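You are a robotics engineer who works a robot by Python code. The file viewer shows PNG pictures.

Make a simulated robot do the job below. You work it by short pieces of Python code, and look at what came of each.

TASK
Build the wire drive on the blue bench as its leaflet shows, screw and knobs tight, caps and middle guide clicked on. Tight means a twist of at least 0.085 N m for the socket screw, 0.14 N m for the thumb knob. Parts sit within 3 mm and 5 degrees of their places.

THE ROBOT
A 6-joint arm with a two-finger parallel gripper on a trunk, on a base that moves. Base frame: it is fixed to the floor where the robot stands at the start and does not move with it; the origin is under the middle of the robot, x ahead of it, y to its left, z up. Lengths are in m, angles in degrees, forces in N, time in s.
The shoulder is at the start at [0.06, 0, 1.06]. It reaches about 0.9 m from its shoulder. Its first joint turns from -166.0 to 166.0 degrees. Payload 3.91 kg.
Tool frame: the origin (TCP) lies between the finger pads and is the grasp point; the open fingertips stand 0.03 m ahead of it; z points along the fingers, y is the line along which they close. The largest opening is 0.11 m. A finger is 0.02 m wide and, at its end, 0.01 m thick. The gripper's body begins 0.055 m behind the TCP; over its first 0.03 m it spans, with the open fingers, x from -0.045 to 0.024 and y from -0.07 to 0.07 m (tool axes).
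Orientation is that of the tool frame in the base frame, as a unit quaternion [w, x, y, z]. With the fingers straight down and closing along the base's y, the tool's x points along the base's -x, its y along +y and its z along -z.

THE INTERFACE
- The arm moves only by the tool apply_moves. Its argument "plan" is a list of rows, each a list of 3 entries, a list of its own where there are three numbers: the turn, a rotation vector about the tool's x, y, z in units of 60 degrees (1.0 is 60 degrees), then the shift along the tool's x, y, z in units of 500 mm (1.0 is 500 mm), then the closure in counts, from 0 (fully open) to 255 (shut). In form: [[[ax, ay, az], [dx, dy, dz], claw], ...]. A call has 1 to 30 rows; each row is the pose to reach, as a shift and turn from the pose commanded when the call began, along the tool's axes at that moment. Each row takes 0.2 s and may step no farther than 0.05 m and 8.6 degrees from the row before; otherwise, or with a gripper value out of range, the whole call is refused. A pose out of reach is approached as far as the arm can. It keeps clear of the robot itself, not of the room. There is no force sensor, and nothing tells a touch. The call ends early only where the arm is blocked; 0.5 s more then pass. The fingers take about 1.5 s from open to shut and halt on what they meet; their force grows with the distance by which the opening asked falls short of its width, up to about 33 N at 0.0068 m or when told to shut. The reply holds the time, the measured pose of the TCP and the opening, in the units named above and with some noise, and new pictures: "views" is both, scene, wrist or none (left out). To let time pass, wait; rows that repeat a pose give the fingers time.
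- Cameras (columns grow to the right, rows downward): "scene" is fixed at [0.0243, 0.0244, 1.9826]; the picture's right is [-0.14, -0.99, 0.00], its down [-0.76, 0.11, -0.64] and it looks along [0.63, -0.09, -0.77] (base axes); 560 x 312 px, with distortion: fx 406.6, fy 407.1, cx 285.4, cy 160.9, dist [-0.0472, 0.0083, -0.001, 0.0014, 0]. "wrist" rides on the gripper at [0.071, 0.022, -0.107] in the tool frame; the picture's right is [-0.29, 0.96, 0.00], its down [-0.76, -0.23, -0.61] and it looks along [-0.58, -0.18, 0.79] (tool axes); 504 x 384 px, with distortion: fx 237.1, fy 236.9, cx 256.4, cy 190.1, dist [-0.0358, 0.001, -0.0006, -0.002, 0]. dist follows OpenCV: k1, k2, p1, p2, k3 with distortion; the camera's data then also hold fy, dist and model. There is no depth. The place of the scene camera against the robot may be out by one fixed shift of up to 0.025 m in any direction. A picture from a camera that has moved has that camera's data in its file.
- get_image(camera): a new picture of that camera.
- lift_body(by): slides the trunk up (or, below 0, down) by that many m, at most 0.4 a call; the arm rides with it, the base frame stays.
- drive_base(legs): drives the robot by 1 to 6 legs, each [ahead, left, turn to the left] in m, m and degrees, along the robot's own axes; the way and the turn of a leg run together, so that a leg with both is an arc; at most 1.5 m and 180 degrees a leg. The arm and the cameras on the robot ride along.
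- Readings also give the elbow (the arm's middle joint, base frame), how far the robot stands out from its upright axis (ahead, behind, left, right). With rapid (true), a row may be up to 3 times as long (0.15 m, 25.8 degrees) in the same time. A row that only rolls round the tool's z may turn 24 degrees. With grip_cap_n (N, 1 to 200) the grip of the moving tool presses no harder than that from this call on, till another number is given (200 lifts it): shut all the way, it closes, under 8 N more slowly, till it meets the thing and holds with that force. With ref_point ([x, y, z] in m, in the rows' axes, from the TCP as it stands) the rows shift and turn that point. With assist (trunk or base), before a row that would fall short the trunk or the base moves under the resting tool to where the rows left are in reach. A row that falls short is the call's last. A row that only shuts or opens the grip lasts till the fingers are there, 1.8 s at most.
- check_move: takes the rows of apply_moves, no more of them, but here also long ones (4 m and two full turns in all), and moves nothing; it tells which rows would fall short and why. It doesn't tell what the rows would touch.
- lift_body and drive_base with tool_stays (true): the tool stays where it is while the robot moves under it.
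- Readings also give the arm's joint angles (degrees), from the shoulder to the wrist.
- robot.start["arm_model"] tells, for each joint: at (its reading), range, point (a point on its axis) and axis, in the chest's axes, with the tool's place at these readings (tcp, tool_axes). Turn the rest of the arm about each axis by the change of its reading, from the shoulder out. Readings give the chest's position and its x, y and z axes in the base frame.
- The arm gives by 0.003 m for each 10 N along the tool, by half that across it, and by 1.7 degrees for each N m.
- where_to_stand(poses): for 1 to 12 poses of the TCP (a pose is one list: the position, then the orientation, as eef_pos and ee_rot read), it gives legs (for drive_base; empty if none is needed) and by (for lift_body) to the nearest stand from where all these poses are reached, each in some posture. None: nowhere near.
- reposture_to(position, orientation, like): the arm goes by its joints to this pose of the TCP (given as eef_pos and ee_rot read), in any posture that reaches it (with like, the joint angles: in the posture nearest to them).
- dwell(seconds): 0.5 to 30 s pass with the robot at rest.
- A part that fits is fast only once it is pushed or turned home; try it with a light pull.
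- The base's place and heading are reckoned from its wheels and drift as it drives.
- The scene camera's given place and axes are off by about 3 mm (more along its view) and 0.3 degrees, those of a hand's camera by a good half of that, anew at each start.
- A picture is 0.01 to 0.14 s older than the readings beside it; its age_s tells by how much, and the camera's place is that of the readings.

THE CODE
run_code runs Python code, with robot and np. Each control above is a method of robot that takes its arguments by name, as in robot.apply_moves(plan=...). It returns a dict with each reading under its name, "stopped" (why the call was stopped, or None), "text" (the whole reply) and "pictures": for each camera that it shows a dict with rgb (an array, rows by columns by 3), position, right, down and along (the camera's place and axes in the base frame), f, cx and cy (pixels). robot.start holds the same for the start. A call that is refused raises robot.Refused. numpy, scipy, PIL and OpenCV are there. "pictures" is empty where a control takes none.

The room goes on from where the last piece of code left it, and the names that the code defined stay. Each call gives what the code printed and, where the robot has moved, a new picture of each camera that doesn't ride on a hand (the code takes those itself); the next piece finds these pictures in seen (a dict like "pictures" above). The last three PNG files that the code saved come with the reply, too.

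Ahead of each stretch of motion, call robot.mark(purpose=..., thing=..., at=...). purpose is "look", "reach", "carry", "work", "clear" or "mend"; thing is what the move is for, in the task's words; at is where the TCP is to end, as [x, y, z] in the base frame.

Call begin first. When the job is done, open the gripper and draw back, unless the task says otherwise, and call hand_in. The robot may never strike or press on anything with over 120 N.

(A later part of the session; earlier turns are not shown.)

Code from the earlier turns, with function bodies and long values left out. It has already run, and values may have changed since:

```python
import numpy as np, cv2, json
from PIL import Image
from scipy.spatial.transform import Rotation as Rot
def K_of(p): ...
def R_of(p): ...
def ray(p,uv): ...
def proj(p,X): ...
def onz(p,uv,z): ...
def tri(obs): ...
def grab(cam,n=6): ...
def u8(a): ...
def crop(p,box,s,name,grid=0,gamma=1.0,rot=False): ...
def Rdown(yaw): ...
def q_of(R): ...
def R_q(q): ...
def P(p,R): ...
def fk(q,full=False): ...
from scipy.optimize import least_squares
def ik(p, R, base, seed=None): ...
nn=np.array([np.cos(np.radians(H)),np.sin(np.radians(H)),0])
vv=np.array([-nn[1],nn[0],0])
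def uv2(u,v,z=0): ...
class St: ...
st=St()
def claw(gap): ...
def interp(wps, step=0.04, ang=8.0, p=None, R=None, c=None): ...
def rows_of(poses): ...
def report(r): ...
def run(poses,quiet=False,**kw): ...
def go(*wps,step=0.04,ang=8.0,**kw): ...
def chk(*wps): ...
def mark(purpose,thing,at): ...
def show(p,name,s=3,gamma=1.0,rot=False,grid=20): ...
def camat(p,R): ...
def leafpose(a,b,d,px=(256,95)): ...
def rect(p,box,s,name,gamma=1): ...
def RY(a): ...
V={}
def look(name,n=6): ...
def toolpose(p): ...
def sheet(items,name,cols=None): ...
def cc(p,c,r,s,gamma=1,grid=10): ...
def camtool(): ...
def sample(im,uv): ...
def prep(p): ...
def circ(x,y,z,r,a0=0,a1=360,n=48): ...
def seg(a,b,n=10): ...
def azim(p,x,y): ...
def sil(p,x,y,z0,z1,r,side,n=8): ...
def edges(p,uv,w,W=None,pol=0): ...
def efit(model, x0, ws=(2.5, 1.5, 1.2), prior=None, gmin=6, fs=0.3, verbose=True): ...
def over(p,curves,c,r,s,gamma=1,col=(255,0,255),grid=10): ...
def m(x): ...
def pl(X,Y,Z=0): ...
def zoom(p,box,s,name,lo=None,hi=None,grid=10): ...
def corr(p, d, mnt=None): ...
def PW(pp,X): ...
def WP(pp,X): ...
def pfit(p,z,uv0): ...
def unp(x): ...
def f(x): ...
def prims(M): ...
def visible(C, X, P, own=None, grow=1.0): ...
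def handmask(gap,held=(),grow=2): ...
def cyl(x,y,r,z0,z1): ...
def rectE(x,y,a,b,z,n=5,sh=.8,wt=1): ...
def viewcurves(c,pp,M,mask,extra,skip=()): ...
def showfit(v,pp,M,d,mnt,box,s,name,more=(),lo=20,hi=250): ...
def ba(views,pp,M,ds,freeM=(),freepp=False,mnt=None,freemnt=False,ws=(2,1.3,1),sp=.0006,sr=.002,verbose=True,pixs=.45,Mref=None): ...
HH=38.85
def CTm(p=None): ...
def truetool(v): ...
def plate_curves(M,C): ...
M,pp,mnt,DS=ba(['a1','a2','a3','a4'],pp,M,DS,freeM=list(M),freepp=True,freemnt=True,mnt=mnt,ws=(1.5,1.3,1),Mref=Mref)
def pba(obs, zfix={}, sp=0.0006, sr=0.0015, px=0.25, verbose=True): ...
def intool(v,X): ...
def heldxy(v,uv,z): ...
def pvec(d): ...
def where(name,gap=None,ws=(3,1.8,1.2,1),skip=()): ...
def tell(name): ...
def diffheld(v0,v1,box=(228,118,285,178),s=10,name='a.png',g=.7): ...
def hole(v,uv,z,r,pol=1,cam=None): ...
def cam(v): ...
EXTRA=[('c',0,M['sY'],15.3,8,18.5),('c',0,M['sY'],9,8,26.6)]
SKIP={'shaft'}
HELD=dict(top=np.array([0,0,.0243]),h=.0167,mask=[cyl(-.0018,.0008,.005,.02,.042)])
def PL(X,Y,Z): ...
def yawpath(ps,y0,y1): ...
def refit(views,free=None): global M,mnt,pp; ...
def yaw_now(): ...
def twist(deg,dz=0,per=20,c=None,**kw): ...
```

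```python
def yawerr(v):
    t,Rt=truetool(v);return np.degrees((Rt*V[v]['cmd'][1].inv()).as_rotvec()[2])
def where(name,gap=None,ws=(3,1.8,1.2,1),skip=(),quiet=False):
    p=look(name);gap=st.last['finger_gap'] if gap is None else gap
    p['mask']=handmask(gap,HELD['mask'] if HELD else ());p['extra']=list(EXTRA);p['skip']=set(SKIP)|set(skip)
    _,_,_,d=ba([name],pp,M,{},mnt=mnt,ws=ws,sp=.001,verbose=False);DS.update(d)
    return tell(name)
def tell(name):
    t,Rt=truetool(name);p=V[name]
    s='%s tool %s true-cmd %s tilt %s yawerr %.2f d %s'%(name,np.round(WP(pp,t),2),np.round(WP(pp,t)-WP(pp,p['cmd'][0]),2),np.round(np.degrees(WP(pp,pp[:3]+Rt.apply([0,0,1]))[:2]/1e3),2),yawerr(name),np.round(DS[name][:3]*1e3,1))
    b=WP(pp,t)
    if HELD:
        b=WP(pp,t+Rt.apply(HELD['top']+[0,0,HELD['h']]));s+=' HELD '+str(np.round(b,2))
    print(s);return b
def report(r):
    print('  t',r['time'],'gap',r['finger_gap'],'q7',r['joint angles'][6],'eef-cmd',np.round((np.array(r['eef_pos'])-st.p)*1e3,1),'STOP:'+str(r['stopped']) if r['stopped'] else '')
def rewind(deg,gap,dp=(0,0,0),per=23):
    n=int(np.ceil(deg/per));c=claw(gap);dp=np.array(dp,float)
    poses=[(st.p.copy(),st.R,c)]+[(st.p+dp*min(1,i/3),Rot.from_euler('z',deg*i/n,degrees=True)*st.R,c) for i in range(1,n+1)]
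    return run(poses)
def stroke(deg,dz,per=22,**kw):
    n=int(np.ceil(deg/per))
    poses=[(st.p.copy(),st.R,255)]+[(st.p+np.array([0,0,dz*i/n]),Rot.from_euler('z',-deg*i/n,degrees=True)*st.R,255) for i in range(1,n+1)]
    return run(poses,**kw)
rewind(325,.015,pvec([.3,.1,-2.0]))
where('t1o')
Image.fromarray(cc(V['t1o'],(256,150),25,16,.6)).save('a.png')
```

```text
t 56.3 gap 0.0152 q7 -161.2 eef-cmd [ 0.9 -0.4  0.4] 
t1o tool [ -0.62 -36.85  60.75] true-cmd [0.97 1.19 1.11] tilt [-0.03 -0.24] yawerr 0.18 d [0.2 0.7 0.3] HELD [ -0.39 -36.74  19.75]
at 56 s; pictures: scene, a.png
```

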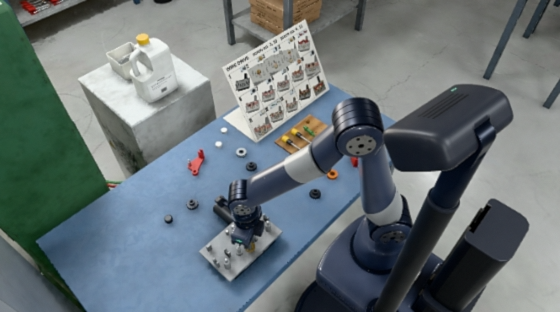

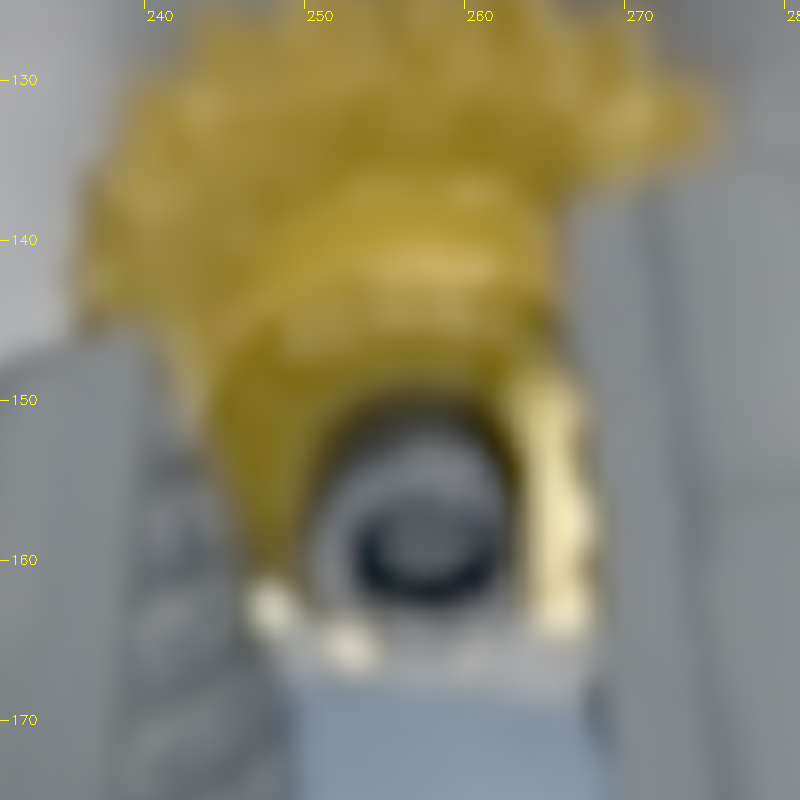

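```python
stroke(325,-.0007)
where('t1e')
sheet([cc(V[k],(256,150),25,16,.6) for k in('s13','t1e')],'a.png')
```

```text
t 60.2 gap 0.0085 q7 164.4 eef-cmd [ 0.6 -2.  -0.1] 
t1e tool [ -0.51 -37.54  60.48] true-cmd [1.08 0.5  1.54] tilt [0.07 0.02] yawerr 0.05 d [ 0.3 -0.   2.2] HELD [ -0.42 -37.15  19.48]
at 60 s; pictures: scene, a.png
```

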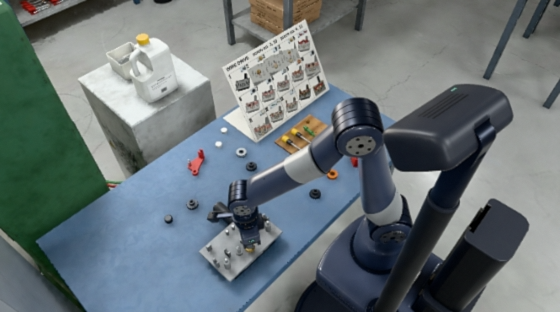

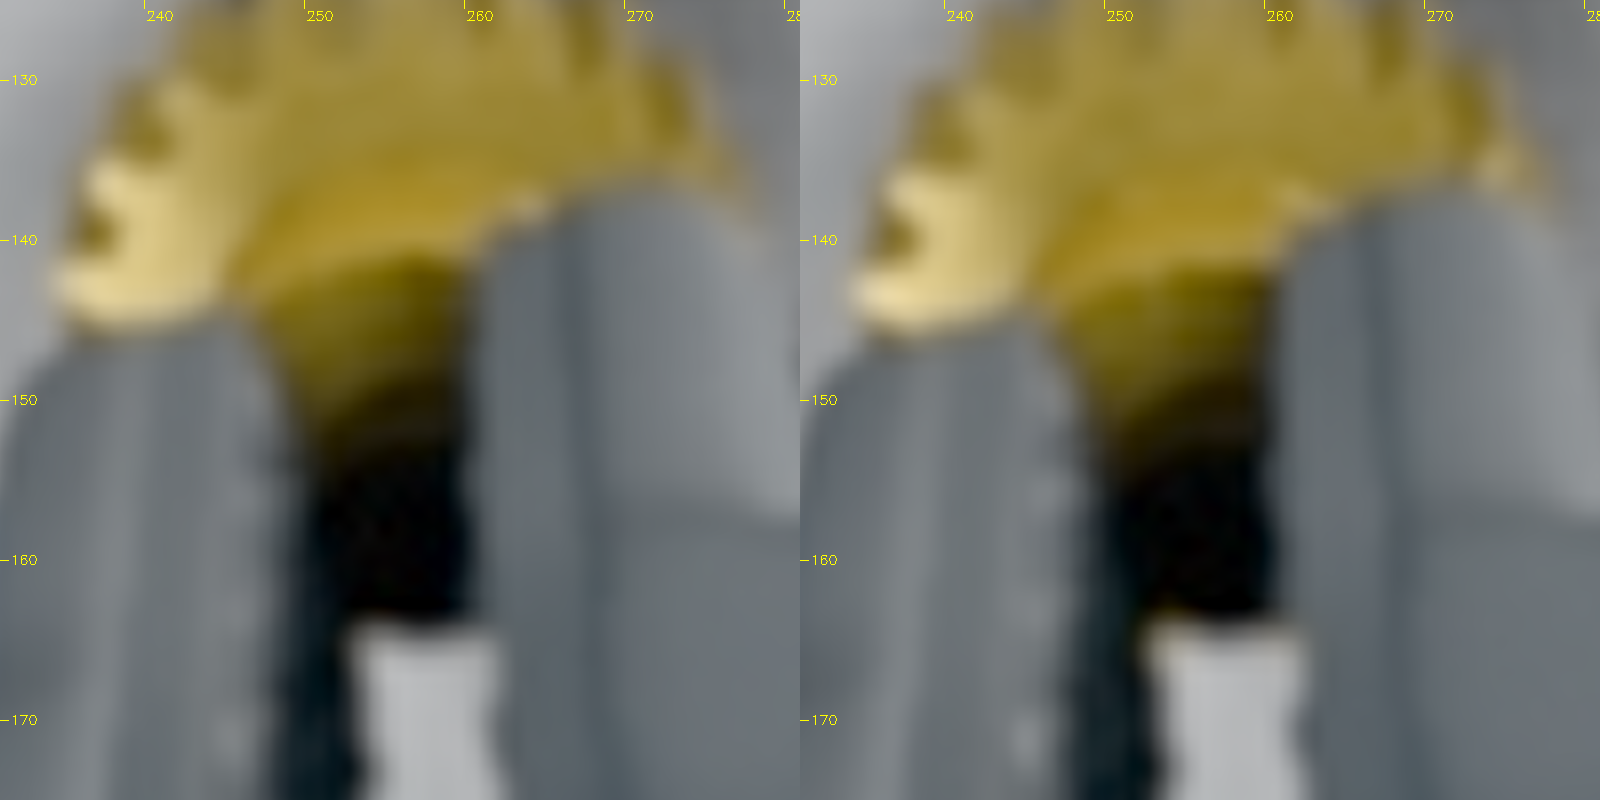

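```python
for i in(2,3):
    rewind(325,.015,(0,0,0));where('t%do'%i)
    stroke(325,-.0007);where('t%de'%i)
sheet([cc(V[k],(256,152),20,12,.6) for k in('t1o','t2o','t3o','t1e','t2e','t3e')],'a.png',3)
```

```text
t 64.1 gap 0.0145 q7 -160.8 eef-cmd [-0.9 -2.5  0. ] 
t2o tool [ -0.94 -38.36  60.93] true-cmd [ 0.65 -0.32  1.99] tilt [ 0.2  -0.28] yawerr 0.14 d [ 0.6  0.6 -0.1] HELD [ -0.54 -38.28  19.93]
  t 68.0 gap 0.0086 q7 163.9 eef-cmd [ 0.7 -0.5 -0.9] 
t2e tool [ -0.18 -37.56  59.88] true-cmd [1.4  0.48 1.64] tilt [-0.08 -0.18] yawerr 0.15 d [-0.7 -0.6  1. ] HELD [ -0.2  -37.31  18.88]
  t 71.9 gap 0.0149 q7 -161.0 eef-cmd [-0.1  0.2  0.9] 
t3o tool [ -1.35 -37.68  59.64] true-cmd [0.24 0.36 1.4 ] tilt [ 0.14 -0.27] yawerr 0.23 d [ 0.1  0.9 -0.3] HELD [ -1.   -37.59  18.64]
  t 75.8 gap 0.0084 q7 164.5 eef-cmd [ 0.1 -0.2 -1.1] 
t3e tool [ -0.46 -37.47  59.5 ] true-cmd [1.13 0.57 1.96] tilt [-0.06 -0.05] yawerr -0.17 d [ 0.3 -1.   0.4] HELD [ -0.46 -37.13  18.5 ]
at 76 s; pictures: scene, a.png
```

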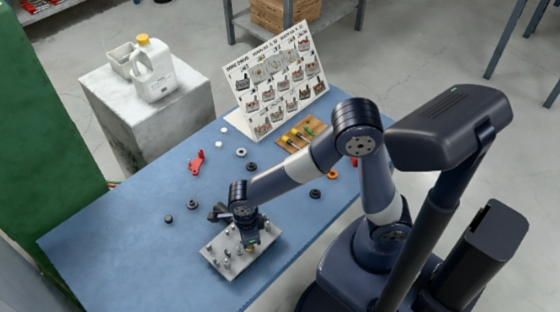

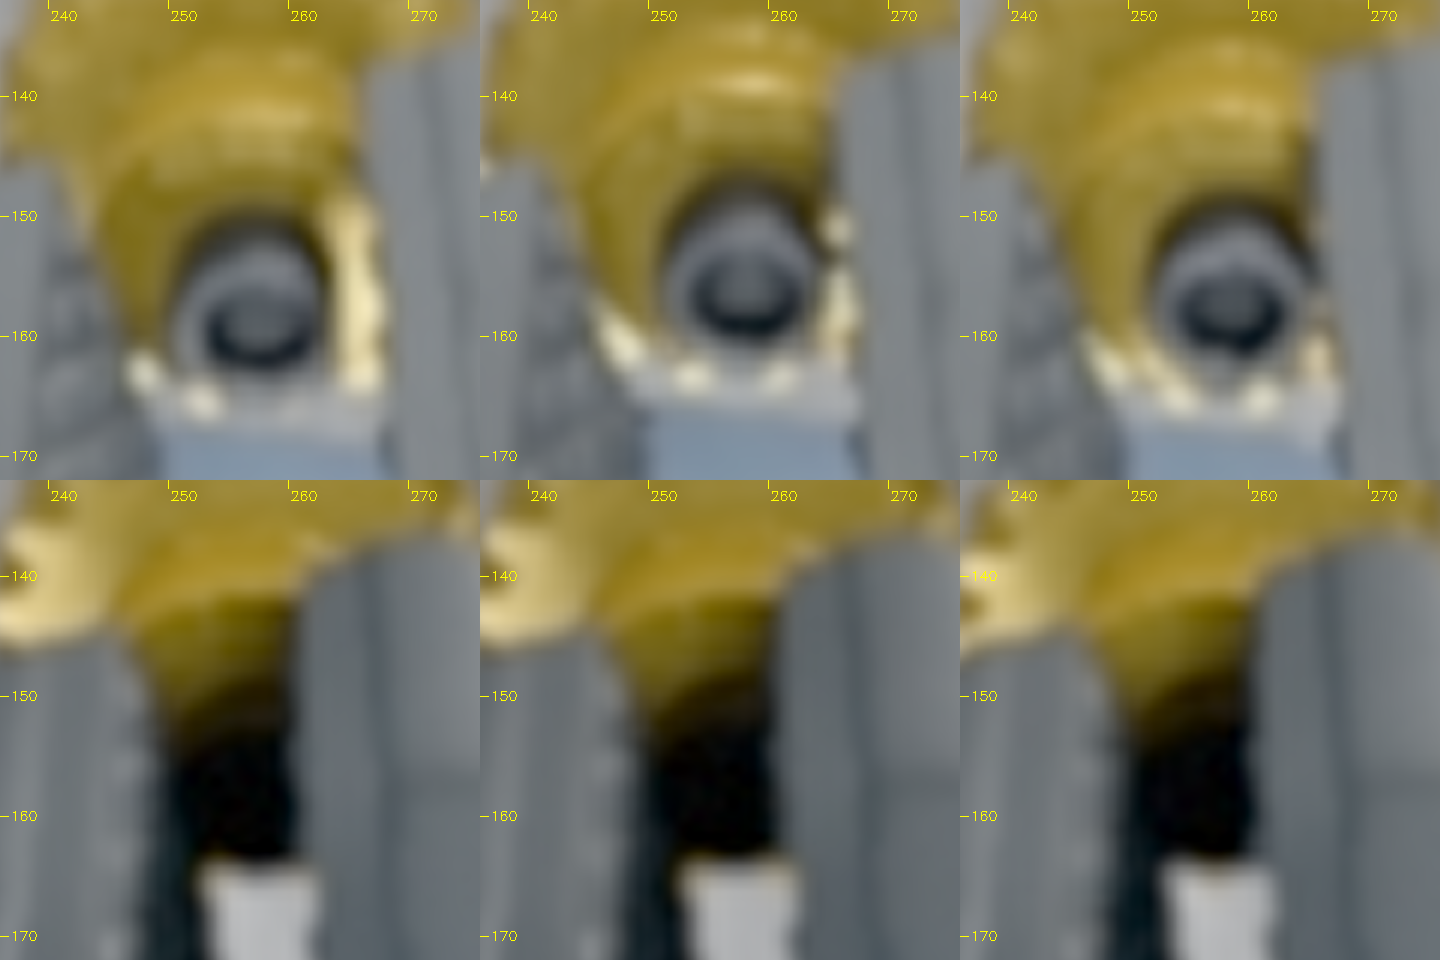

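```python
rewind(325,.015,pvec([.7,0,.5]));where('t4o')
def onaxis(v,uv,xy):
    c=cam(v);o=WP(pp,c['position']);d=WP(pp,c['position']+ray(c,uv))-o
    s=((np.array(xy)-o[:2])@d[:2])/(d[:2]@d[:2]);X=o+s*d;return X
def shift_est(p0,p1,box):
    x0,y0,x1,y1=box;a=p0['rgb'][y0:y1,x0:x1].mean(2)
    yy,xx=np.mgrid[y0:y1,x0:x1].astype(float)
    def f(s):
        b=sample(prep(p1),np.stack([xx+s[0],yy+s[1]],-1)).mean(2);b=b-b.mean();aa=a-a.mean();return (b/np.linalg.norm(b)-aa/np.linalg.norm(aa)).ravel()
    best=min((least_squares(f,[i,j],diff_step=None) for i in(-2,0,2) for j in(-3,-1,1,3)),key=lambda s:s.cost);return best.x,best.cost
for v in('t1o','t2o','t3o','t4o'):
    s,cst=shift_est(V['t3o'],V[v],(253,150,265,163));print(v,s,cst,onaxis(v,np.array([258.6,157.5])+s,(0,-37.3)))
sheet([cc(V[k],(256,148),26,14,.6) for k in('t2o','t3o','t4o','t2e','t3e')],'a.png',3)
```

```text
t 79.7 gap 0.0156 q7 -161.0 eef-cmd [ 0.5 -0.  -0.8] 
t4o tool [ -0.8  -37.67  59.82] true-cmd [0.09 0.37 1.78] tilt [ 0.23 -0.2 ] yawerr 0.40 d [-0.  -0.2  0.3] HELD [ -0.38 -37.53  18.82]
t1o [-1.2243  1.6253] 0.08384812905308749 [ -0.0286 -37.3044  36.1793]
t2o [-0.4776 -1.2328] 0.04891966018575131 [  0.0074 -37.2987  35.3247]
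t3o [0. 0.] 3.852341718165171e-15 [ -0.024  -37.3041  34.2947]
t4o [-0.8913 -0.7203] 0.03865772780383601 [  0.0084 -37.2986  33.6391]
at 80 s; pictures: scene
```

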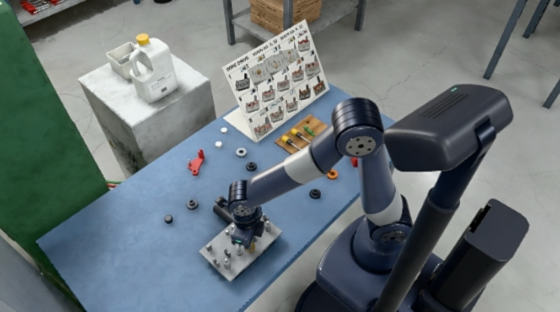

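View /workdir/runs/start0/a.png

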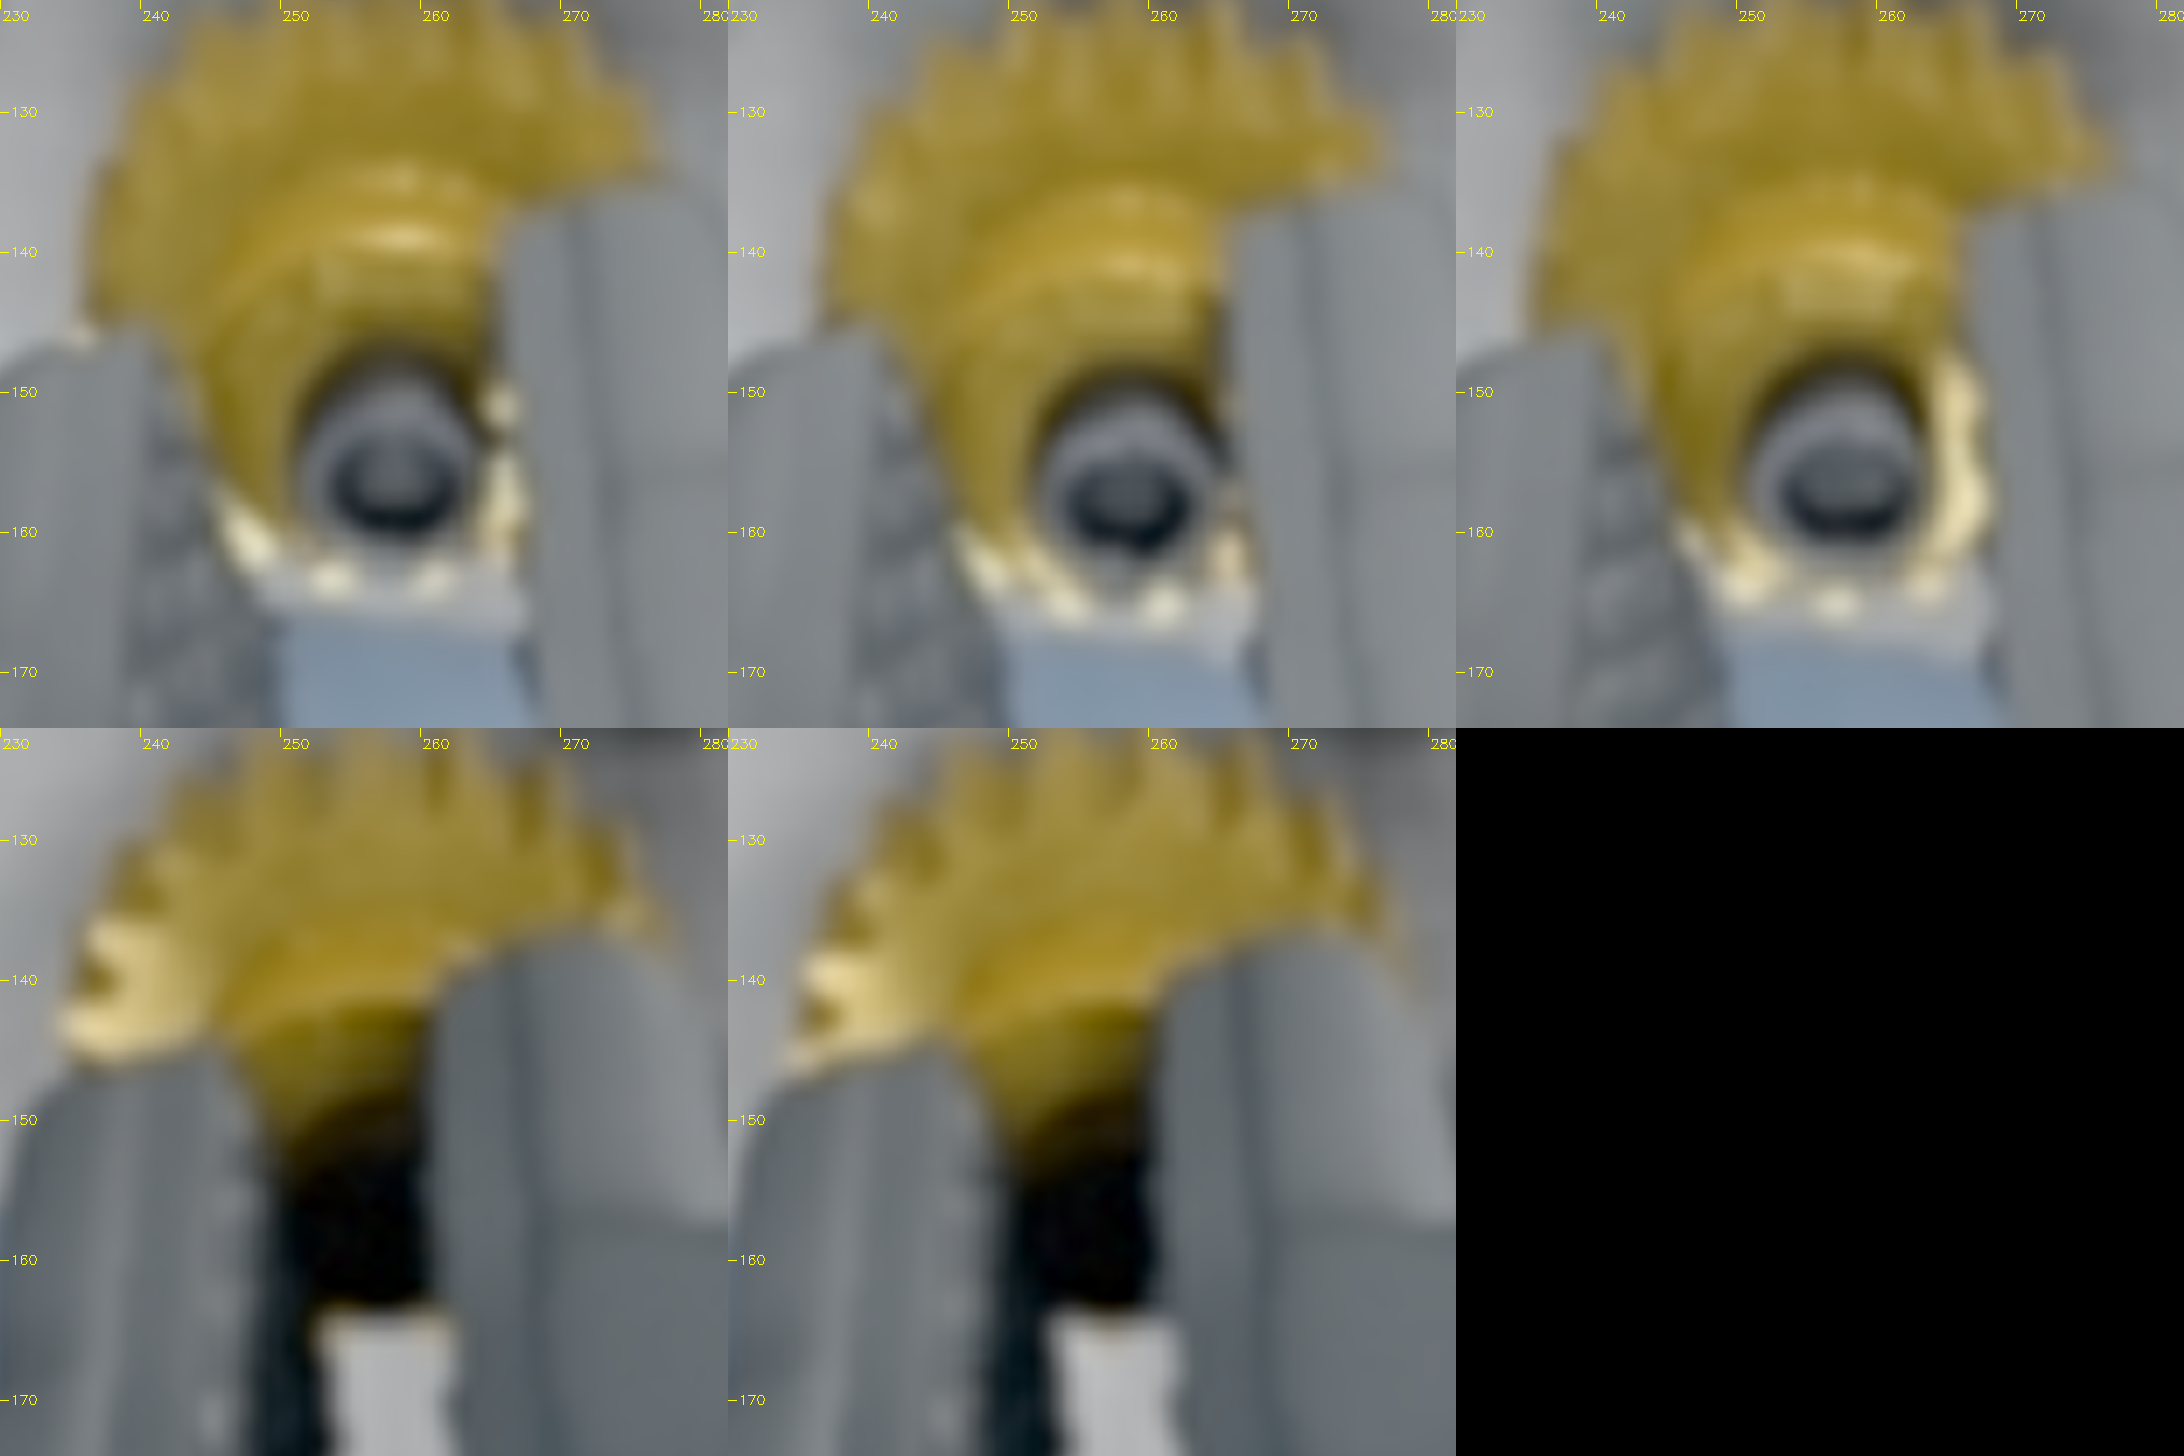

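```python
def stroke2(deg,dz0,dz,per=22):
    n=int(np.ceil(deg/per));p0=st.p+np.array([0,0,dz0])
    poses=([(p0,st.R,st.c)] if dz0 else [])+[(p0,st.R,255)]+[(p0+np.array([0,0,dz*i/n]),Rot.from_euler('z',-deg*i/n,degrees=True)*st.R,255) for i in range(1,n+1)]
    return run(poses)
stroke2(325,0,0);where('t4e')
go(dict(c=claw(.015)));where('t4r')
sheet([cc(V[k],(256,148),26,10,.6) for k in('t3e','t4e','t4r')],'a.png',3)
```

```text
t 83.5 gap 0.0085 q7 163.5 eef-cmd [ 1.5 -1.9 -0.8] 
t4e tool [  0.72 -38.05  59.93] true-cmd [ 1.6  -0.    1.89] tilt [-0.25 -0.21] yawerr 0.30 d [ 0.7 -0.   0.3] HELD [  0.58 -37.82  18.93]
  t 84.1 gap 0.0156 q7 163.5 eef-cmd [ 1.1 -0.4  0.3] 
t4r tool [  0.37 -36.7   60.54] true-cmd [1.26 1.34 2.5 ] tilt [-0.19 -0.23] yawerr 0.23 d [-0.4 -0.4  0.7] HELD [  0.28 -36.49  19.54]
at 84 s; pictures: scene, a.png
```

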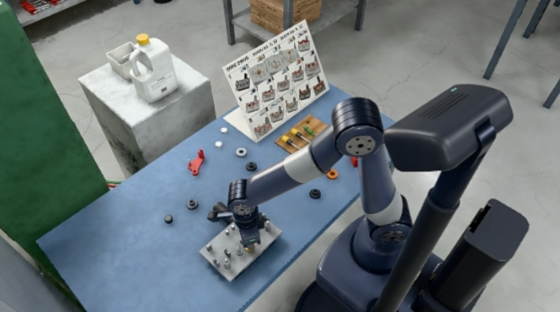

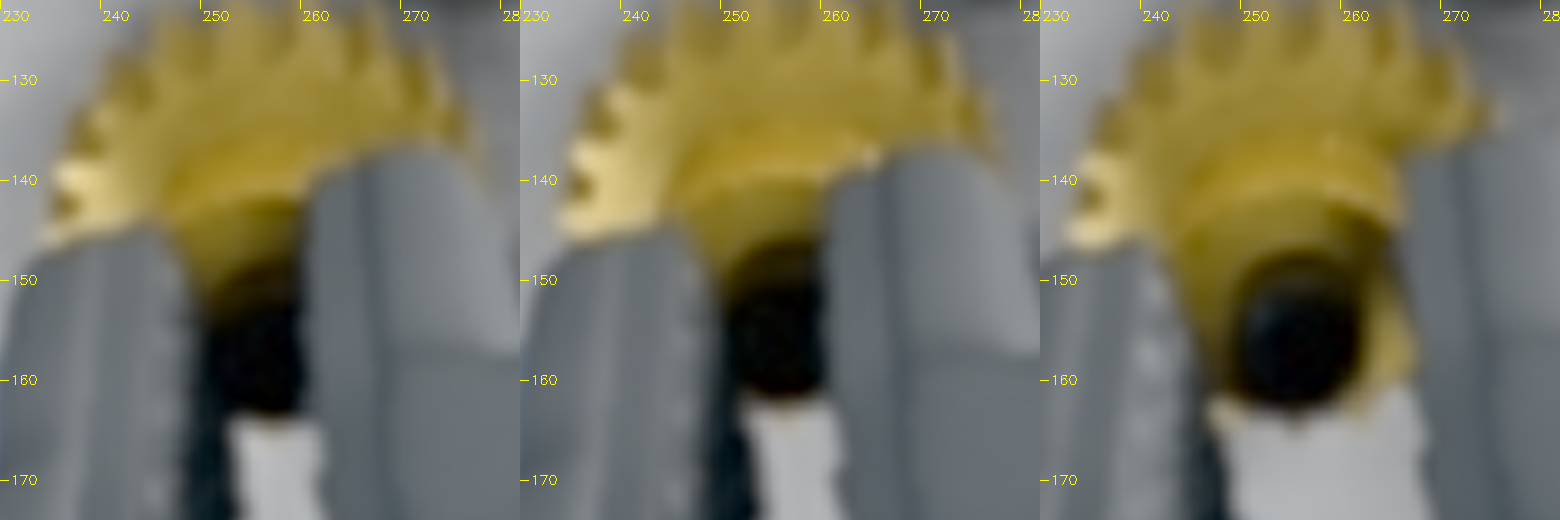

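```python
for v in('s13','t1e','t2e','t3e','t4e','t4r'):
    c=cam(v);prep(V[v]);c['pre']=V[v]['pre'];az=azim(c,*PL(0,-37.3,0)[:2]);A=PL(0,-37.3,0)
    col=V[v]['rgb'][155:172,255:259].mean((1,2));g=np.diff(col);k=g.argmax();o=k+.5*(g[k-1]-g[k+1])/(g[k-1]-2*g[k]+g[k+1])+155.5
    from scipy.optimize import brentq
    z=brentq(lambda z:proj(c,circ(A[0],A[1],pp[2]+z*1e-3,.0044,n=200))[:,1].max()-o,25,45);print(v,round(o,2),round(z,2))
```

```text
s13 165.06 37.09
t1e 164.87 36.12
t2e 164.46 35.42
t3e 164.61 34.76
t4e 162.95 35.14
t4r 163.93 35.01
at 84 s; pictures: none, as the robot has not moved
```

```python
HELD=None;EXTRA=[('c',0,M['sY'],15.3,8,19.5),('c',0,M['sY'],9,8,27.7),('c',0,M['sY'],4.5,8,35)]
mg=np.array([1.096,-.479,.875])
print(yaw_now())
mark('clear','socket screw',st.p+[0,0,.04])
go(dict(p=st.p+[0,0,.04]))
where('t5')
mark('reach','middle guide',mg+[0,0,.022])
ps=[PL(70,-30,125),np.r_[mg[:2],1.0]-.02*nn+.075*vv]
w=yawpath(ps,-120,-30);w[0]['c']=claw(.035)
go(*w,step=.045)
show(look('m1'),'a.png')
```

```text
-120.0
  t 84.9 gap 0.0156 q7 163.3 eef-cmd [ 2.7 -2.1  2.2] 
t5 tool [  2.41 -36.28 101.89] true-cmd [3.3  1.76 3.85] tilt [-0.14 -0.22] yawerr 0.23 d [-0.2 -0.8  0.4]
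  t 89.3 gap 0.0354 q7 -22.4 eef-cmd [1.  0.9 0.5]
at 89 s; pictures: scene, a.png
```

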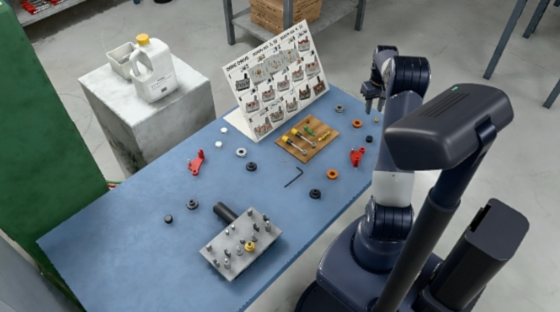

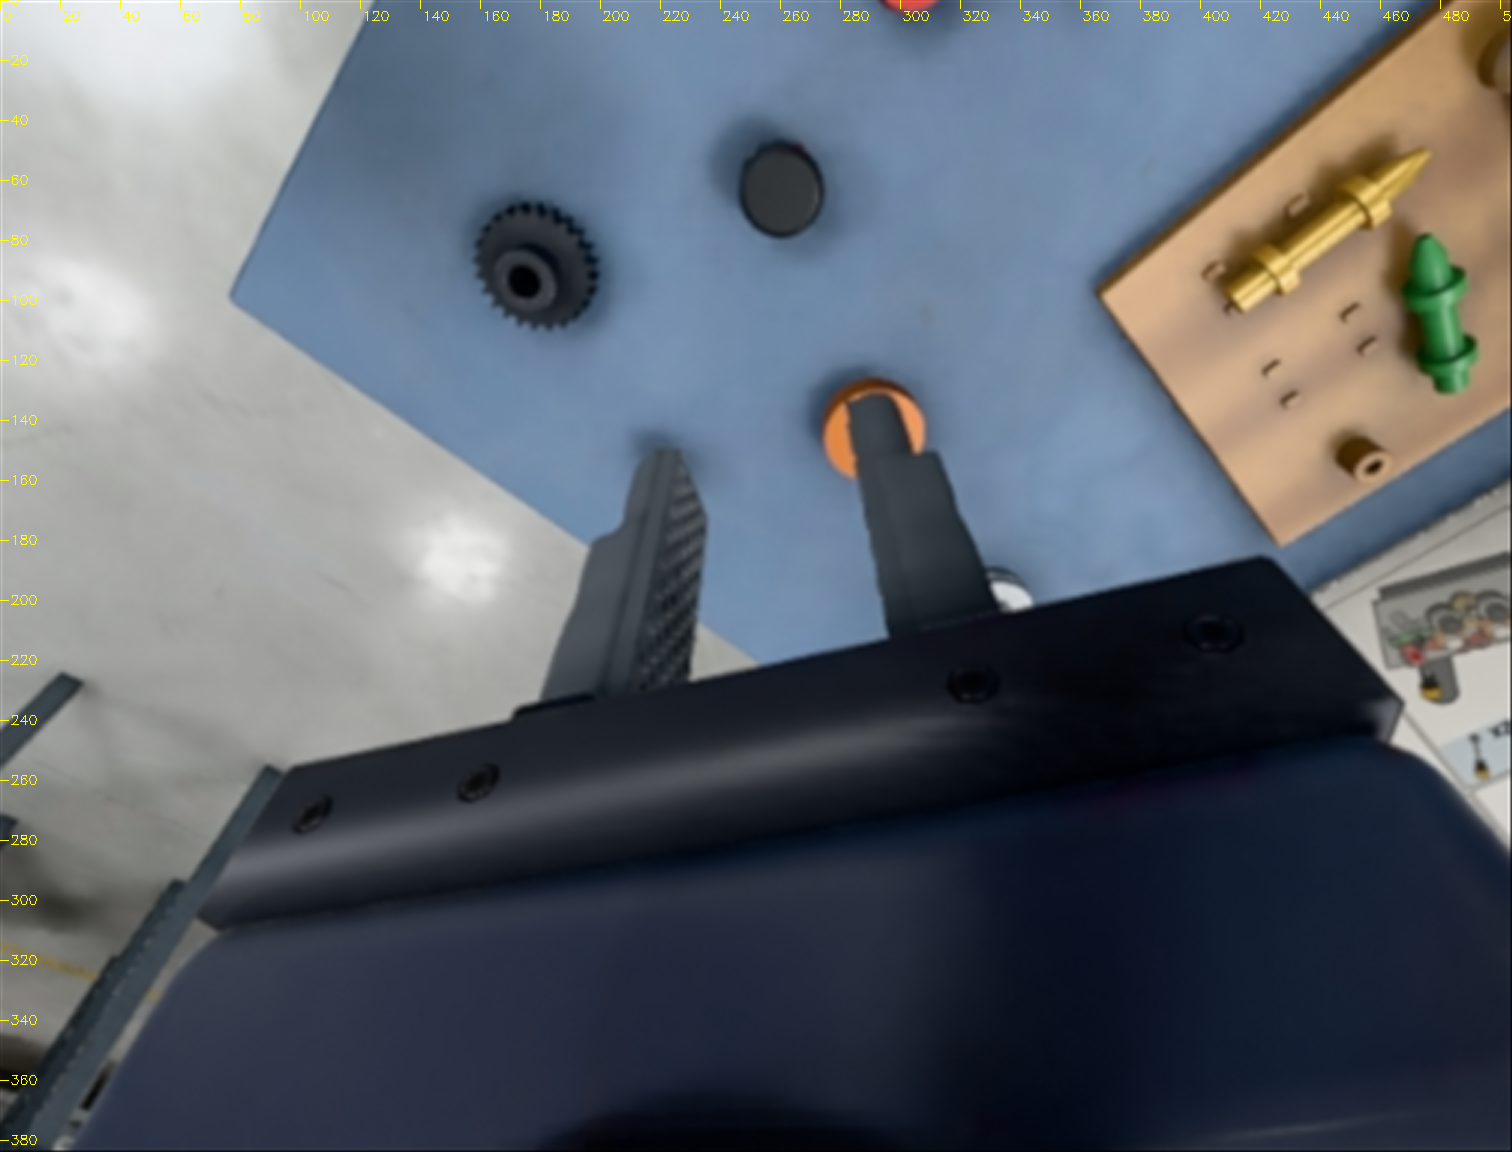

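```python
go(dict(p=np.r_[mg[:2],.965],R=RY(-30)))
p=look('m2');Image.fromarray(cc(p,(255,115),50,10,.8)).save('a.png')
```

```text
t 90.4 gap 0.0354 q7 -25.4 eef-cmd [ 0.5 -0.5 -0.6]
at 90 s; pictures: scene, a.png
```

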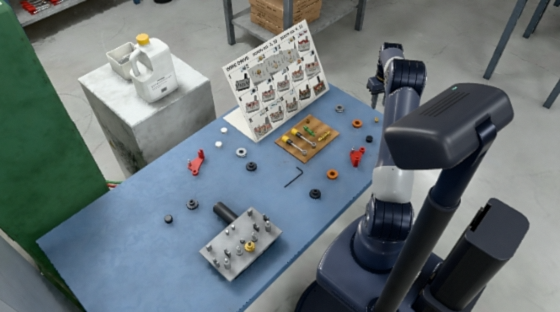

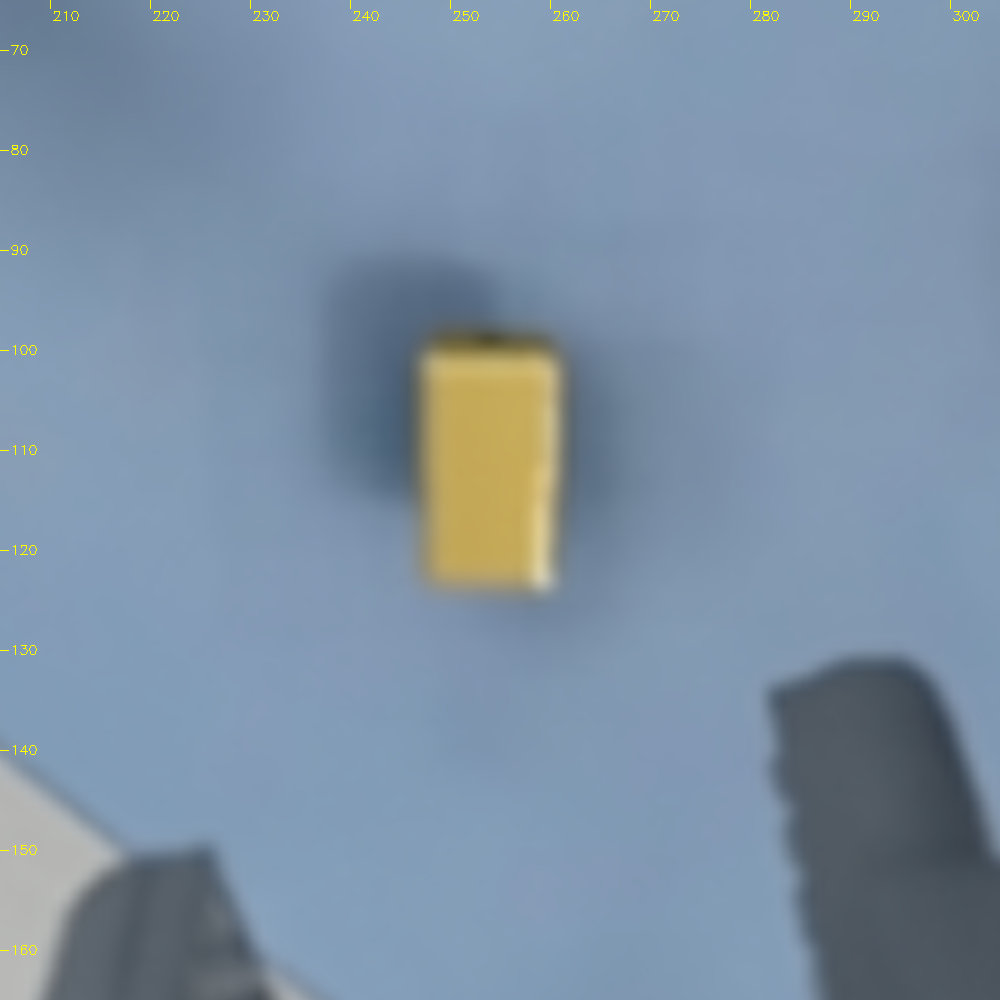

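```python
def rectW(x,y,z,ang,a,b,n=10,sh=.0012):
    ca,sa=np.cos(ang),np.sin(ang);T=lambda u,v:np.array([x+ca*u-sa*v,y+sa*u+ca*v,z])
    return [seg(T(a,-b+sh),T(a,b-sh),n),seg(T(a-sh,b),T(-a+sh,b),n),seg(T(-a,b-sh),T(-a,-b+sh),n),seg(T(-a+sh,-b),T(a-sh,-b),n)]
c=cam('m2');prep(V['m2']);c['pre']=V['m2']['pre'];zt=.876
C4=onz(c,[(247,100),(261,100.5),(260.3,124),(247.3,123.5)],zt);ctr=C4.mean(0);d=C4[2]+C4[3]-C4[0]-C4[1];ang=np.arctan2(d[1],d[0])
YB=(.6,.4,-.8)
x=efit(lambda x:[(c,s,dict(W=YB,pol=1)) for s in rectW(x[0],x[1],zt,x[2],x[3],x[4])],[ctr[0],ctr[1],ang,.01,.0055],ws=(1.5,1.2));print(x,np.degrees(x[2])-HH)
yg=np.degrees(x[2])-HH+90
go(dict(p=np.r_[x[:2],.918],R=RY(yg),c=claw(.034)))
p=look('m3');Image.fromarray(cc(p,(257,140),35,14,.8)).save('a.png');mgx=x
```

```text
rms 0.116 n 40
[ 1.0899 -0.4796 -0.155   0.0099  0.0055] -47.73133296654262
  t 92.8 gap 0.0341 q7 -97.8 eef-cmd [ 1.2 -1.   1.3]
at 93 s; pictures: scene, a.png
```

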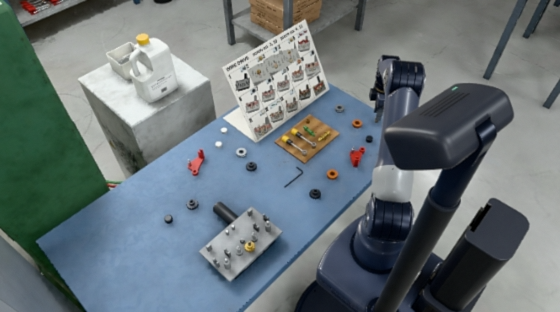

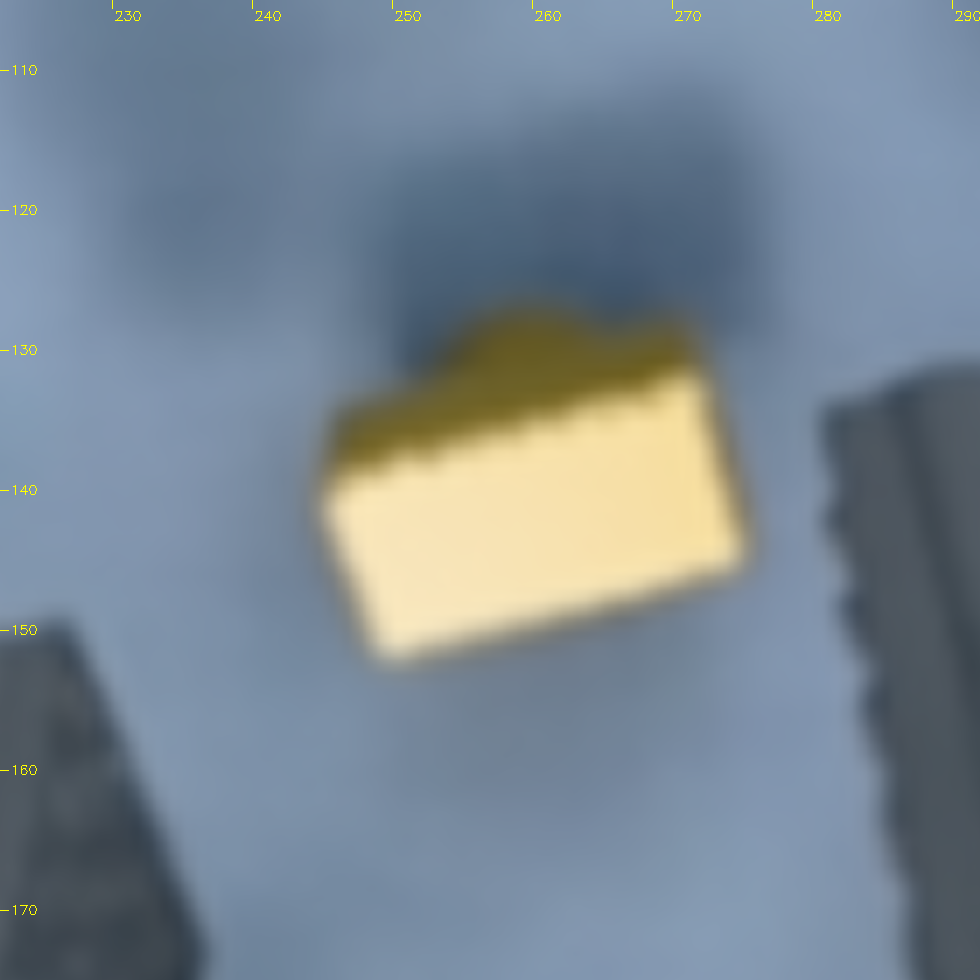

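```python
def camp(v):
    prep(V[v]);c=cam(v);c['pre']=V[v]['pre'];return c
def fitrect(v,z,x0,cam_=None):
    c=camp(v) if cam_ is None else cam_
    x=efit(lambda x:[(c,s,dict(W=YB)) for s in rectW(x[0],x[1],z,x[2],x[3],x[4])],x0,ws=(2,1.5,1.2),verbose=False);return x,proj(c,[x[0],x[1],z])
u2=proj(cam('m2'),np.r_[mgx[:2],zt]);x3,u3=fitrect('m3',zt,np.r_[onz(cam('m3'),(260.3,142),zt)[:2],mgx[2:]]);print(x3*1e3,u3)
sheet([crop(V[k],(0,0,504,260),1.6,None,40) for k in('m2','m3')],'a.png')
X=pba({'m2':{'g':u2},'m3':{'g':u3}});print(intool('m3',X['g'])*1e3)
```

```text
[1090.5612 -480.6768 -165.3908    9.722     5.3587] [260.137  142.2361]
g [ 1.0909 -0.4797  0.8736] sd [0.7  0.64 1.95]
chi 0.07 {'m2': [0.1, 0.0, 0.0], 'm3': [-0.1, -0.0, -0.0]}
[ 0.1618  2.7508 45.8588]
at 93 s; pictures: a.png
```

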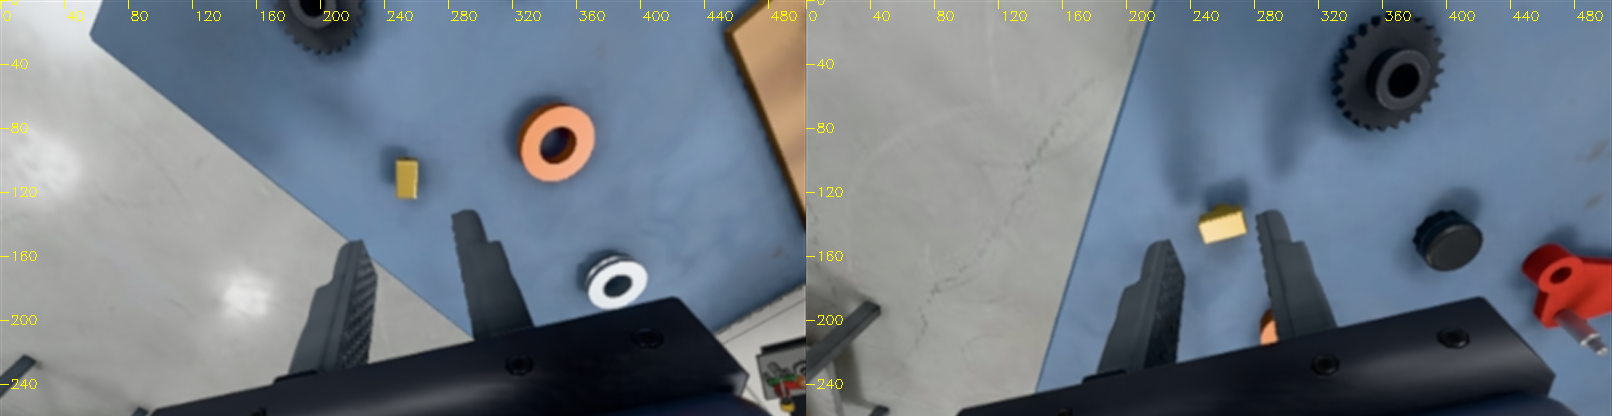

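```python
OB={v:{} for v in('w2','p1','p2','p3','p4','a1','a2','a4','s1','s2','s3','m1','m2','m3')}
def addh(v,k,uv,z,r,pol=1,tl=None):
    u,rr=hole(v,uv,z,r,pol);OB.setdefault(v,{})[k]=u
    if tl is not None:
        c=cam(v);X=onz(c,u,z);R_=int(max(12,np.abs(proj(c,circ(*X,rr))-u).max()+5));tl.append(cv2.resize(over(c,[circ(*X,rr,n=24)],u,R_,8,.7,grid=0),(200,200)))
    return u,rr
tl=[]
for a in [('w2','pin',(290.7,166),.879,.003),('p1','pin',(336.3,85.8),.879,.003),('p2','pin',(257.4,133.2),.879,.003),('p3','pin',(259.2,148.2),.879,.003),('p4','pin',(257.7,159.7),.879,.003),
  ('w2','gear1',(211,191.5),.882,.005),('p1','gear1',(163.3,95.8),.882,.005),('p2','gear1',(60.7,145.2),.882,.005),('a1','gear2',(119.5,173),.882,.005),('a2','gear2',(61.5,154.5),.882,.005),
  ('w2','gear3',(307.5,91.5),.882,.005),('a4','gear3',(13,193),.882,.005),('p1','armhole',(143.5,227),.873,.0045),('p2','armhole',(79,268),.873,.0045),('a1','armhole',(29.5,137.5),.873,.0045)]: addh(*a)
for a in [('m1','gear4',(174.3,93.7),.881,.005),('m3','gear4',(373,50),.881,.005),('m1','knob2',(260.3,63.5),.876,.0115,-1),('m3','knob2',(402,153),.876,.0115),('m2','roll2',(385.5,178),.871,.009),('s1','roll2',(66.5,99),.871,.009),('m3','armRhole',(470.5,170.5),.873,.0045),('m2','or2',(348,90),.871,.009)]:
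    print(a[:2],addh(*a,tl=tl))
sheet(tl,'a.png',8)
OB['p1']['key']=(312,23);OB['p2']['key']=(222,62);OB['w2']['key']=(270,143.3);OB['a4']['key']=(107.3,228.3);OB['s1']['key2']=(454,31);OB['w2']['key2']=(224,108.5)
OB['w2'].update(scr=(65.5,45.5),tBR=(38,29),tBL=(149,139.5),tFL=(216,89));OB['s1'].update(tBR=(190.3,162),tBL=(367,172),tFL=(428,12.5));OB['s2'].update(scr=(259,124.2),tBR=(209,127.5),tBL=(392,185));OB['s3'].update(scr=(262.6,148.5),tBR=(234.5,74.5))
OB['m1'].update(corner=(76.3,99),tBR=(427,182));OB['m2'].update(corner=(56,22),g=u2);OB['m3']['g']=u3
for v in('a1','a2','a4'):
    for i,Xp in enumerate(([0,-37,21],[81,-30,45],[12,47,18],[-80,-30,45],[80,47,27])): OB[v]['v%d'%i]=proj(cam(v),PW(pp,Xp))
def gba(show_=(),zfix={},skip=('or2','armRhole')):
    keep={v:DS[v].copy() for v in OB if 'v0' in OB[v]}
    cnt={}
    for v in OB:
        for k in OB[v]: cnt[k]=cnt.get(k,0)+1
    o={v:{k:u for k,u in OB[v].items() if cnt[k]>1 or k in zfix} for v in OB}
    import io,contextlib
    b=io.StringIO()
    with contextlib.redirect_stdout(b): X=pba({v:d for v,d in o.items() if d},zfix=zfix,px=.3)
    for l in b.getvalue().splitlines():
        if l.split()[0] in show_ or not show_: print(l)
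    DS.update(keep);return X
LM=gba();print(intool('m3',LM['g'])*1e3)
```

```text
('m1', 'gear4') (array([174.5507,  93.8393]), np.float64(0.004926205941132404))
('m3', 'gear4') (array([373.1877,  50.4224]), np.float64(0.005228213677835126))
('m1', 'knob2') (array([260.5107,  64.2703]), np.float64(0.010698575935642425))
('m3', 'knob2') (array([402.976 , 153.7832]), np.float64(0.012708889829345309))
('m2', 'roll2') (array([385.749 , 178.7016]), np.float64(0.00892761229668118))
('s1', 'roll2') (array([66.4291, 99.5424]), np.float64(0.009219639137467562))
('m3', 'armRhole') (array([471.4347, 171.8316]), np.float64(0.0050392837421108306))
('m2', 'or2') (array([348.4451,  90.8932]), np.float64(0.009233986199001168))
armhole [0.9305 0.2186 0.873 ] sd [0.73 1.45 1.18]
corner [ 1.0051 -0.6171  0.86  ] sd [0.45 2.07 2.89]
g [ 1.0906 -0.4794  0.8728] sd [0.65 0.54 1.71]
gear1 [0.9312 0.023  0.8802] sd [0.57 0.72 1.06]
gear2 [0.7984 0.2252 0.8842] sd [1.65 2.47 2.86]
gear3 [ 0.7839 -0.1777  0.8814] sd [0.5  0.44 0.82]
gear4 [ 1.0108 -0.5062  0.8817] sd [0.42 0.44 1.08]
key [ 0.8277 -0.0802  0.8609] sd [0.33 0.34 0.83]
key2 [ 0.9087 -0.1356  0.8615] sd [0.49 0.67 1.28]
knob2 [ 0.9985 -0.4244  0.8723] sd [0.41 0.48 1.09]
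pin [ 0.786  -0.0457  0.8779] sd [0.39 0.51 1.11]
roll2 [ 1.1778 -0.353   0.8717] sd [0.8  0.45 1.  ]
scr [ 1.1161 -0.2138  0.8871] sd [0.4  0.41 0.79]
tBL [ 1.0371 -0.0742  0.8681] sd [0.41 0.85 1.01]
tBR [ 1.1599 -0.2296  0.8678] sd [0.5  0.38 0.87]
tFL [ 0.9203 -0.1662  0.8661] sd [0.45 0.56 1.24]
v0 [0.5907 0.0542 0.9259] sd [0.41 0.47 1.15]
v1 [ 0.647  -0.0047  0.9503] sd [0.43 0.34 0.93]
v2 [0.6638 0.0976 0.9231] sd [0.52 0.64 1.16]
v3 [0.5458 0.1213 0.9497] sd [0.47 0.86 1.22]
v4 [0.7065 0.0445 0.9323] sd [0.6  0.44 1.07]
chi 0.46 {'w2': [-0.3, -0.5, 0.3], 'p1': [1.0, 0.1, -0.0], 'p2': [0.5, 0.4, -0.0], 'p3': [0.0, 0.1, 0.0], 'p4': [-0.4, -0.0, 0.1], 'a1': [-0.5, -0.5, 0.1], 'a2': [0.5, 0.3, 0.4], 'a4': [-0.2, -0.3, -0.3], 's1': [0.3, -0.2, -0.2], 's2': [-0.3, -0.5, 0.6], 's3': [0.1, 1.4, -0.1], 'm1': [-0.1, -0.4, -0.2], 'm2': [-0.2, 0.2, -0.4], 'm3': [-0.4, -0.1, -0.1]}
[-0.1515  2.7249 46.6062]
at 93 s; pictures: a.png
```

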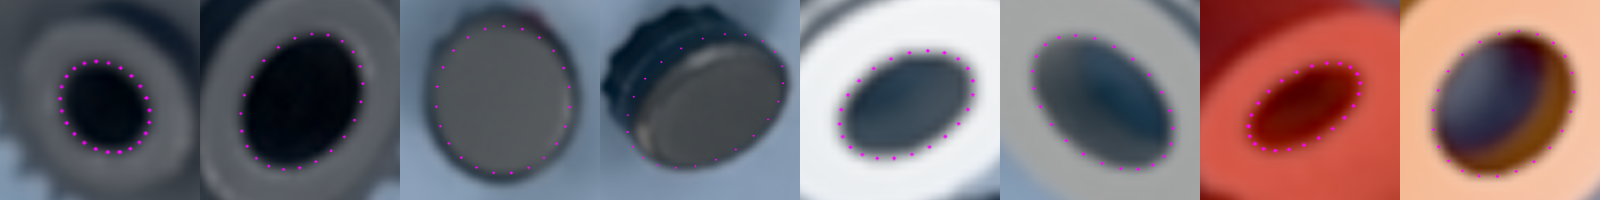

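```python
go(dict(p=st.p+st.R.apply([0,.0024,.0238]),R=RY(41.9),c=claw(.029),n=2))
p=look('m4');q=CTm(p)
xh,uh=fitrect('m4',.0225,[0,0,np.pi/2,.01,.0055],q);print(xh*1e3,np.degrees(xh[2]),uh)
OB['m4']={'g':uh};LM=gba(('g',));print(intool('m4',LM['g'])*1e3)
Image.fromarray(over(q,rectW(xh[0],xh[1],.0225,*xh[2:]),(257,155),30,14,.8)).save('a.png')
```

```text
t 93.8 gap 0.029 q7 -97.6 eef-cmd [ 1.7 -1.3  0.3] 
[-548168.1579    1314.0519    1573.7404    1809.819    71508.3851] 90.16868424402911 [365.7304 478.0788]
g [ 1.0604 -0.4972  0.9812] sd [0.34 0.43 0.55]
[  20.9556   21.6613 -106.9292]
at 94 s; pictures: scene, a.png
```

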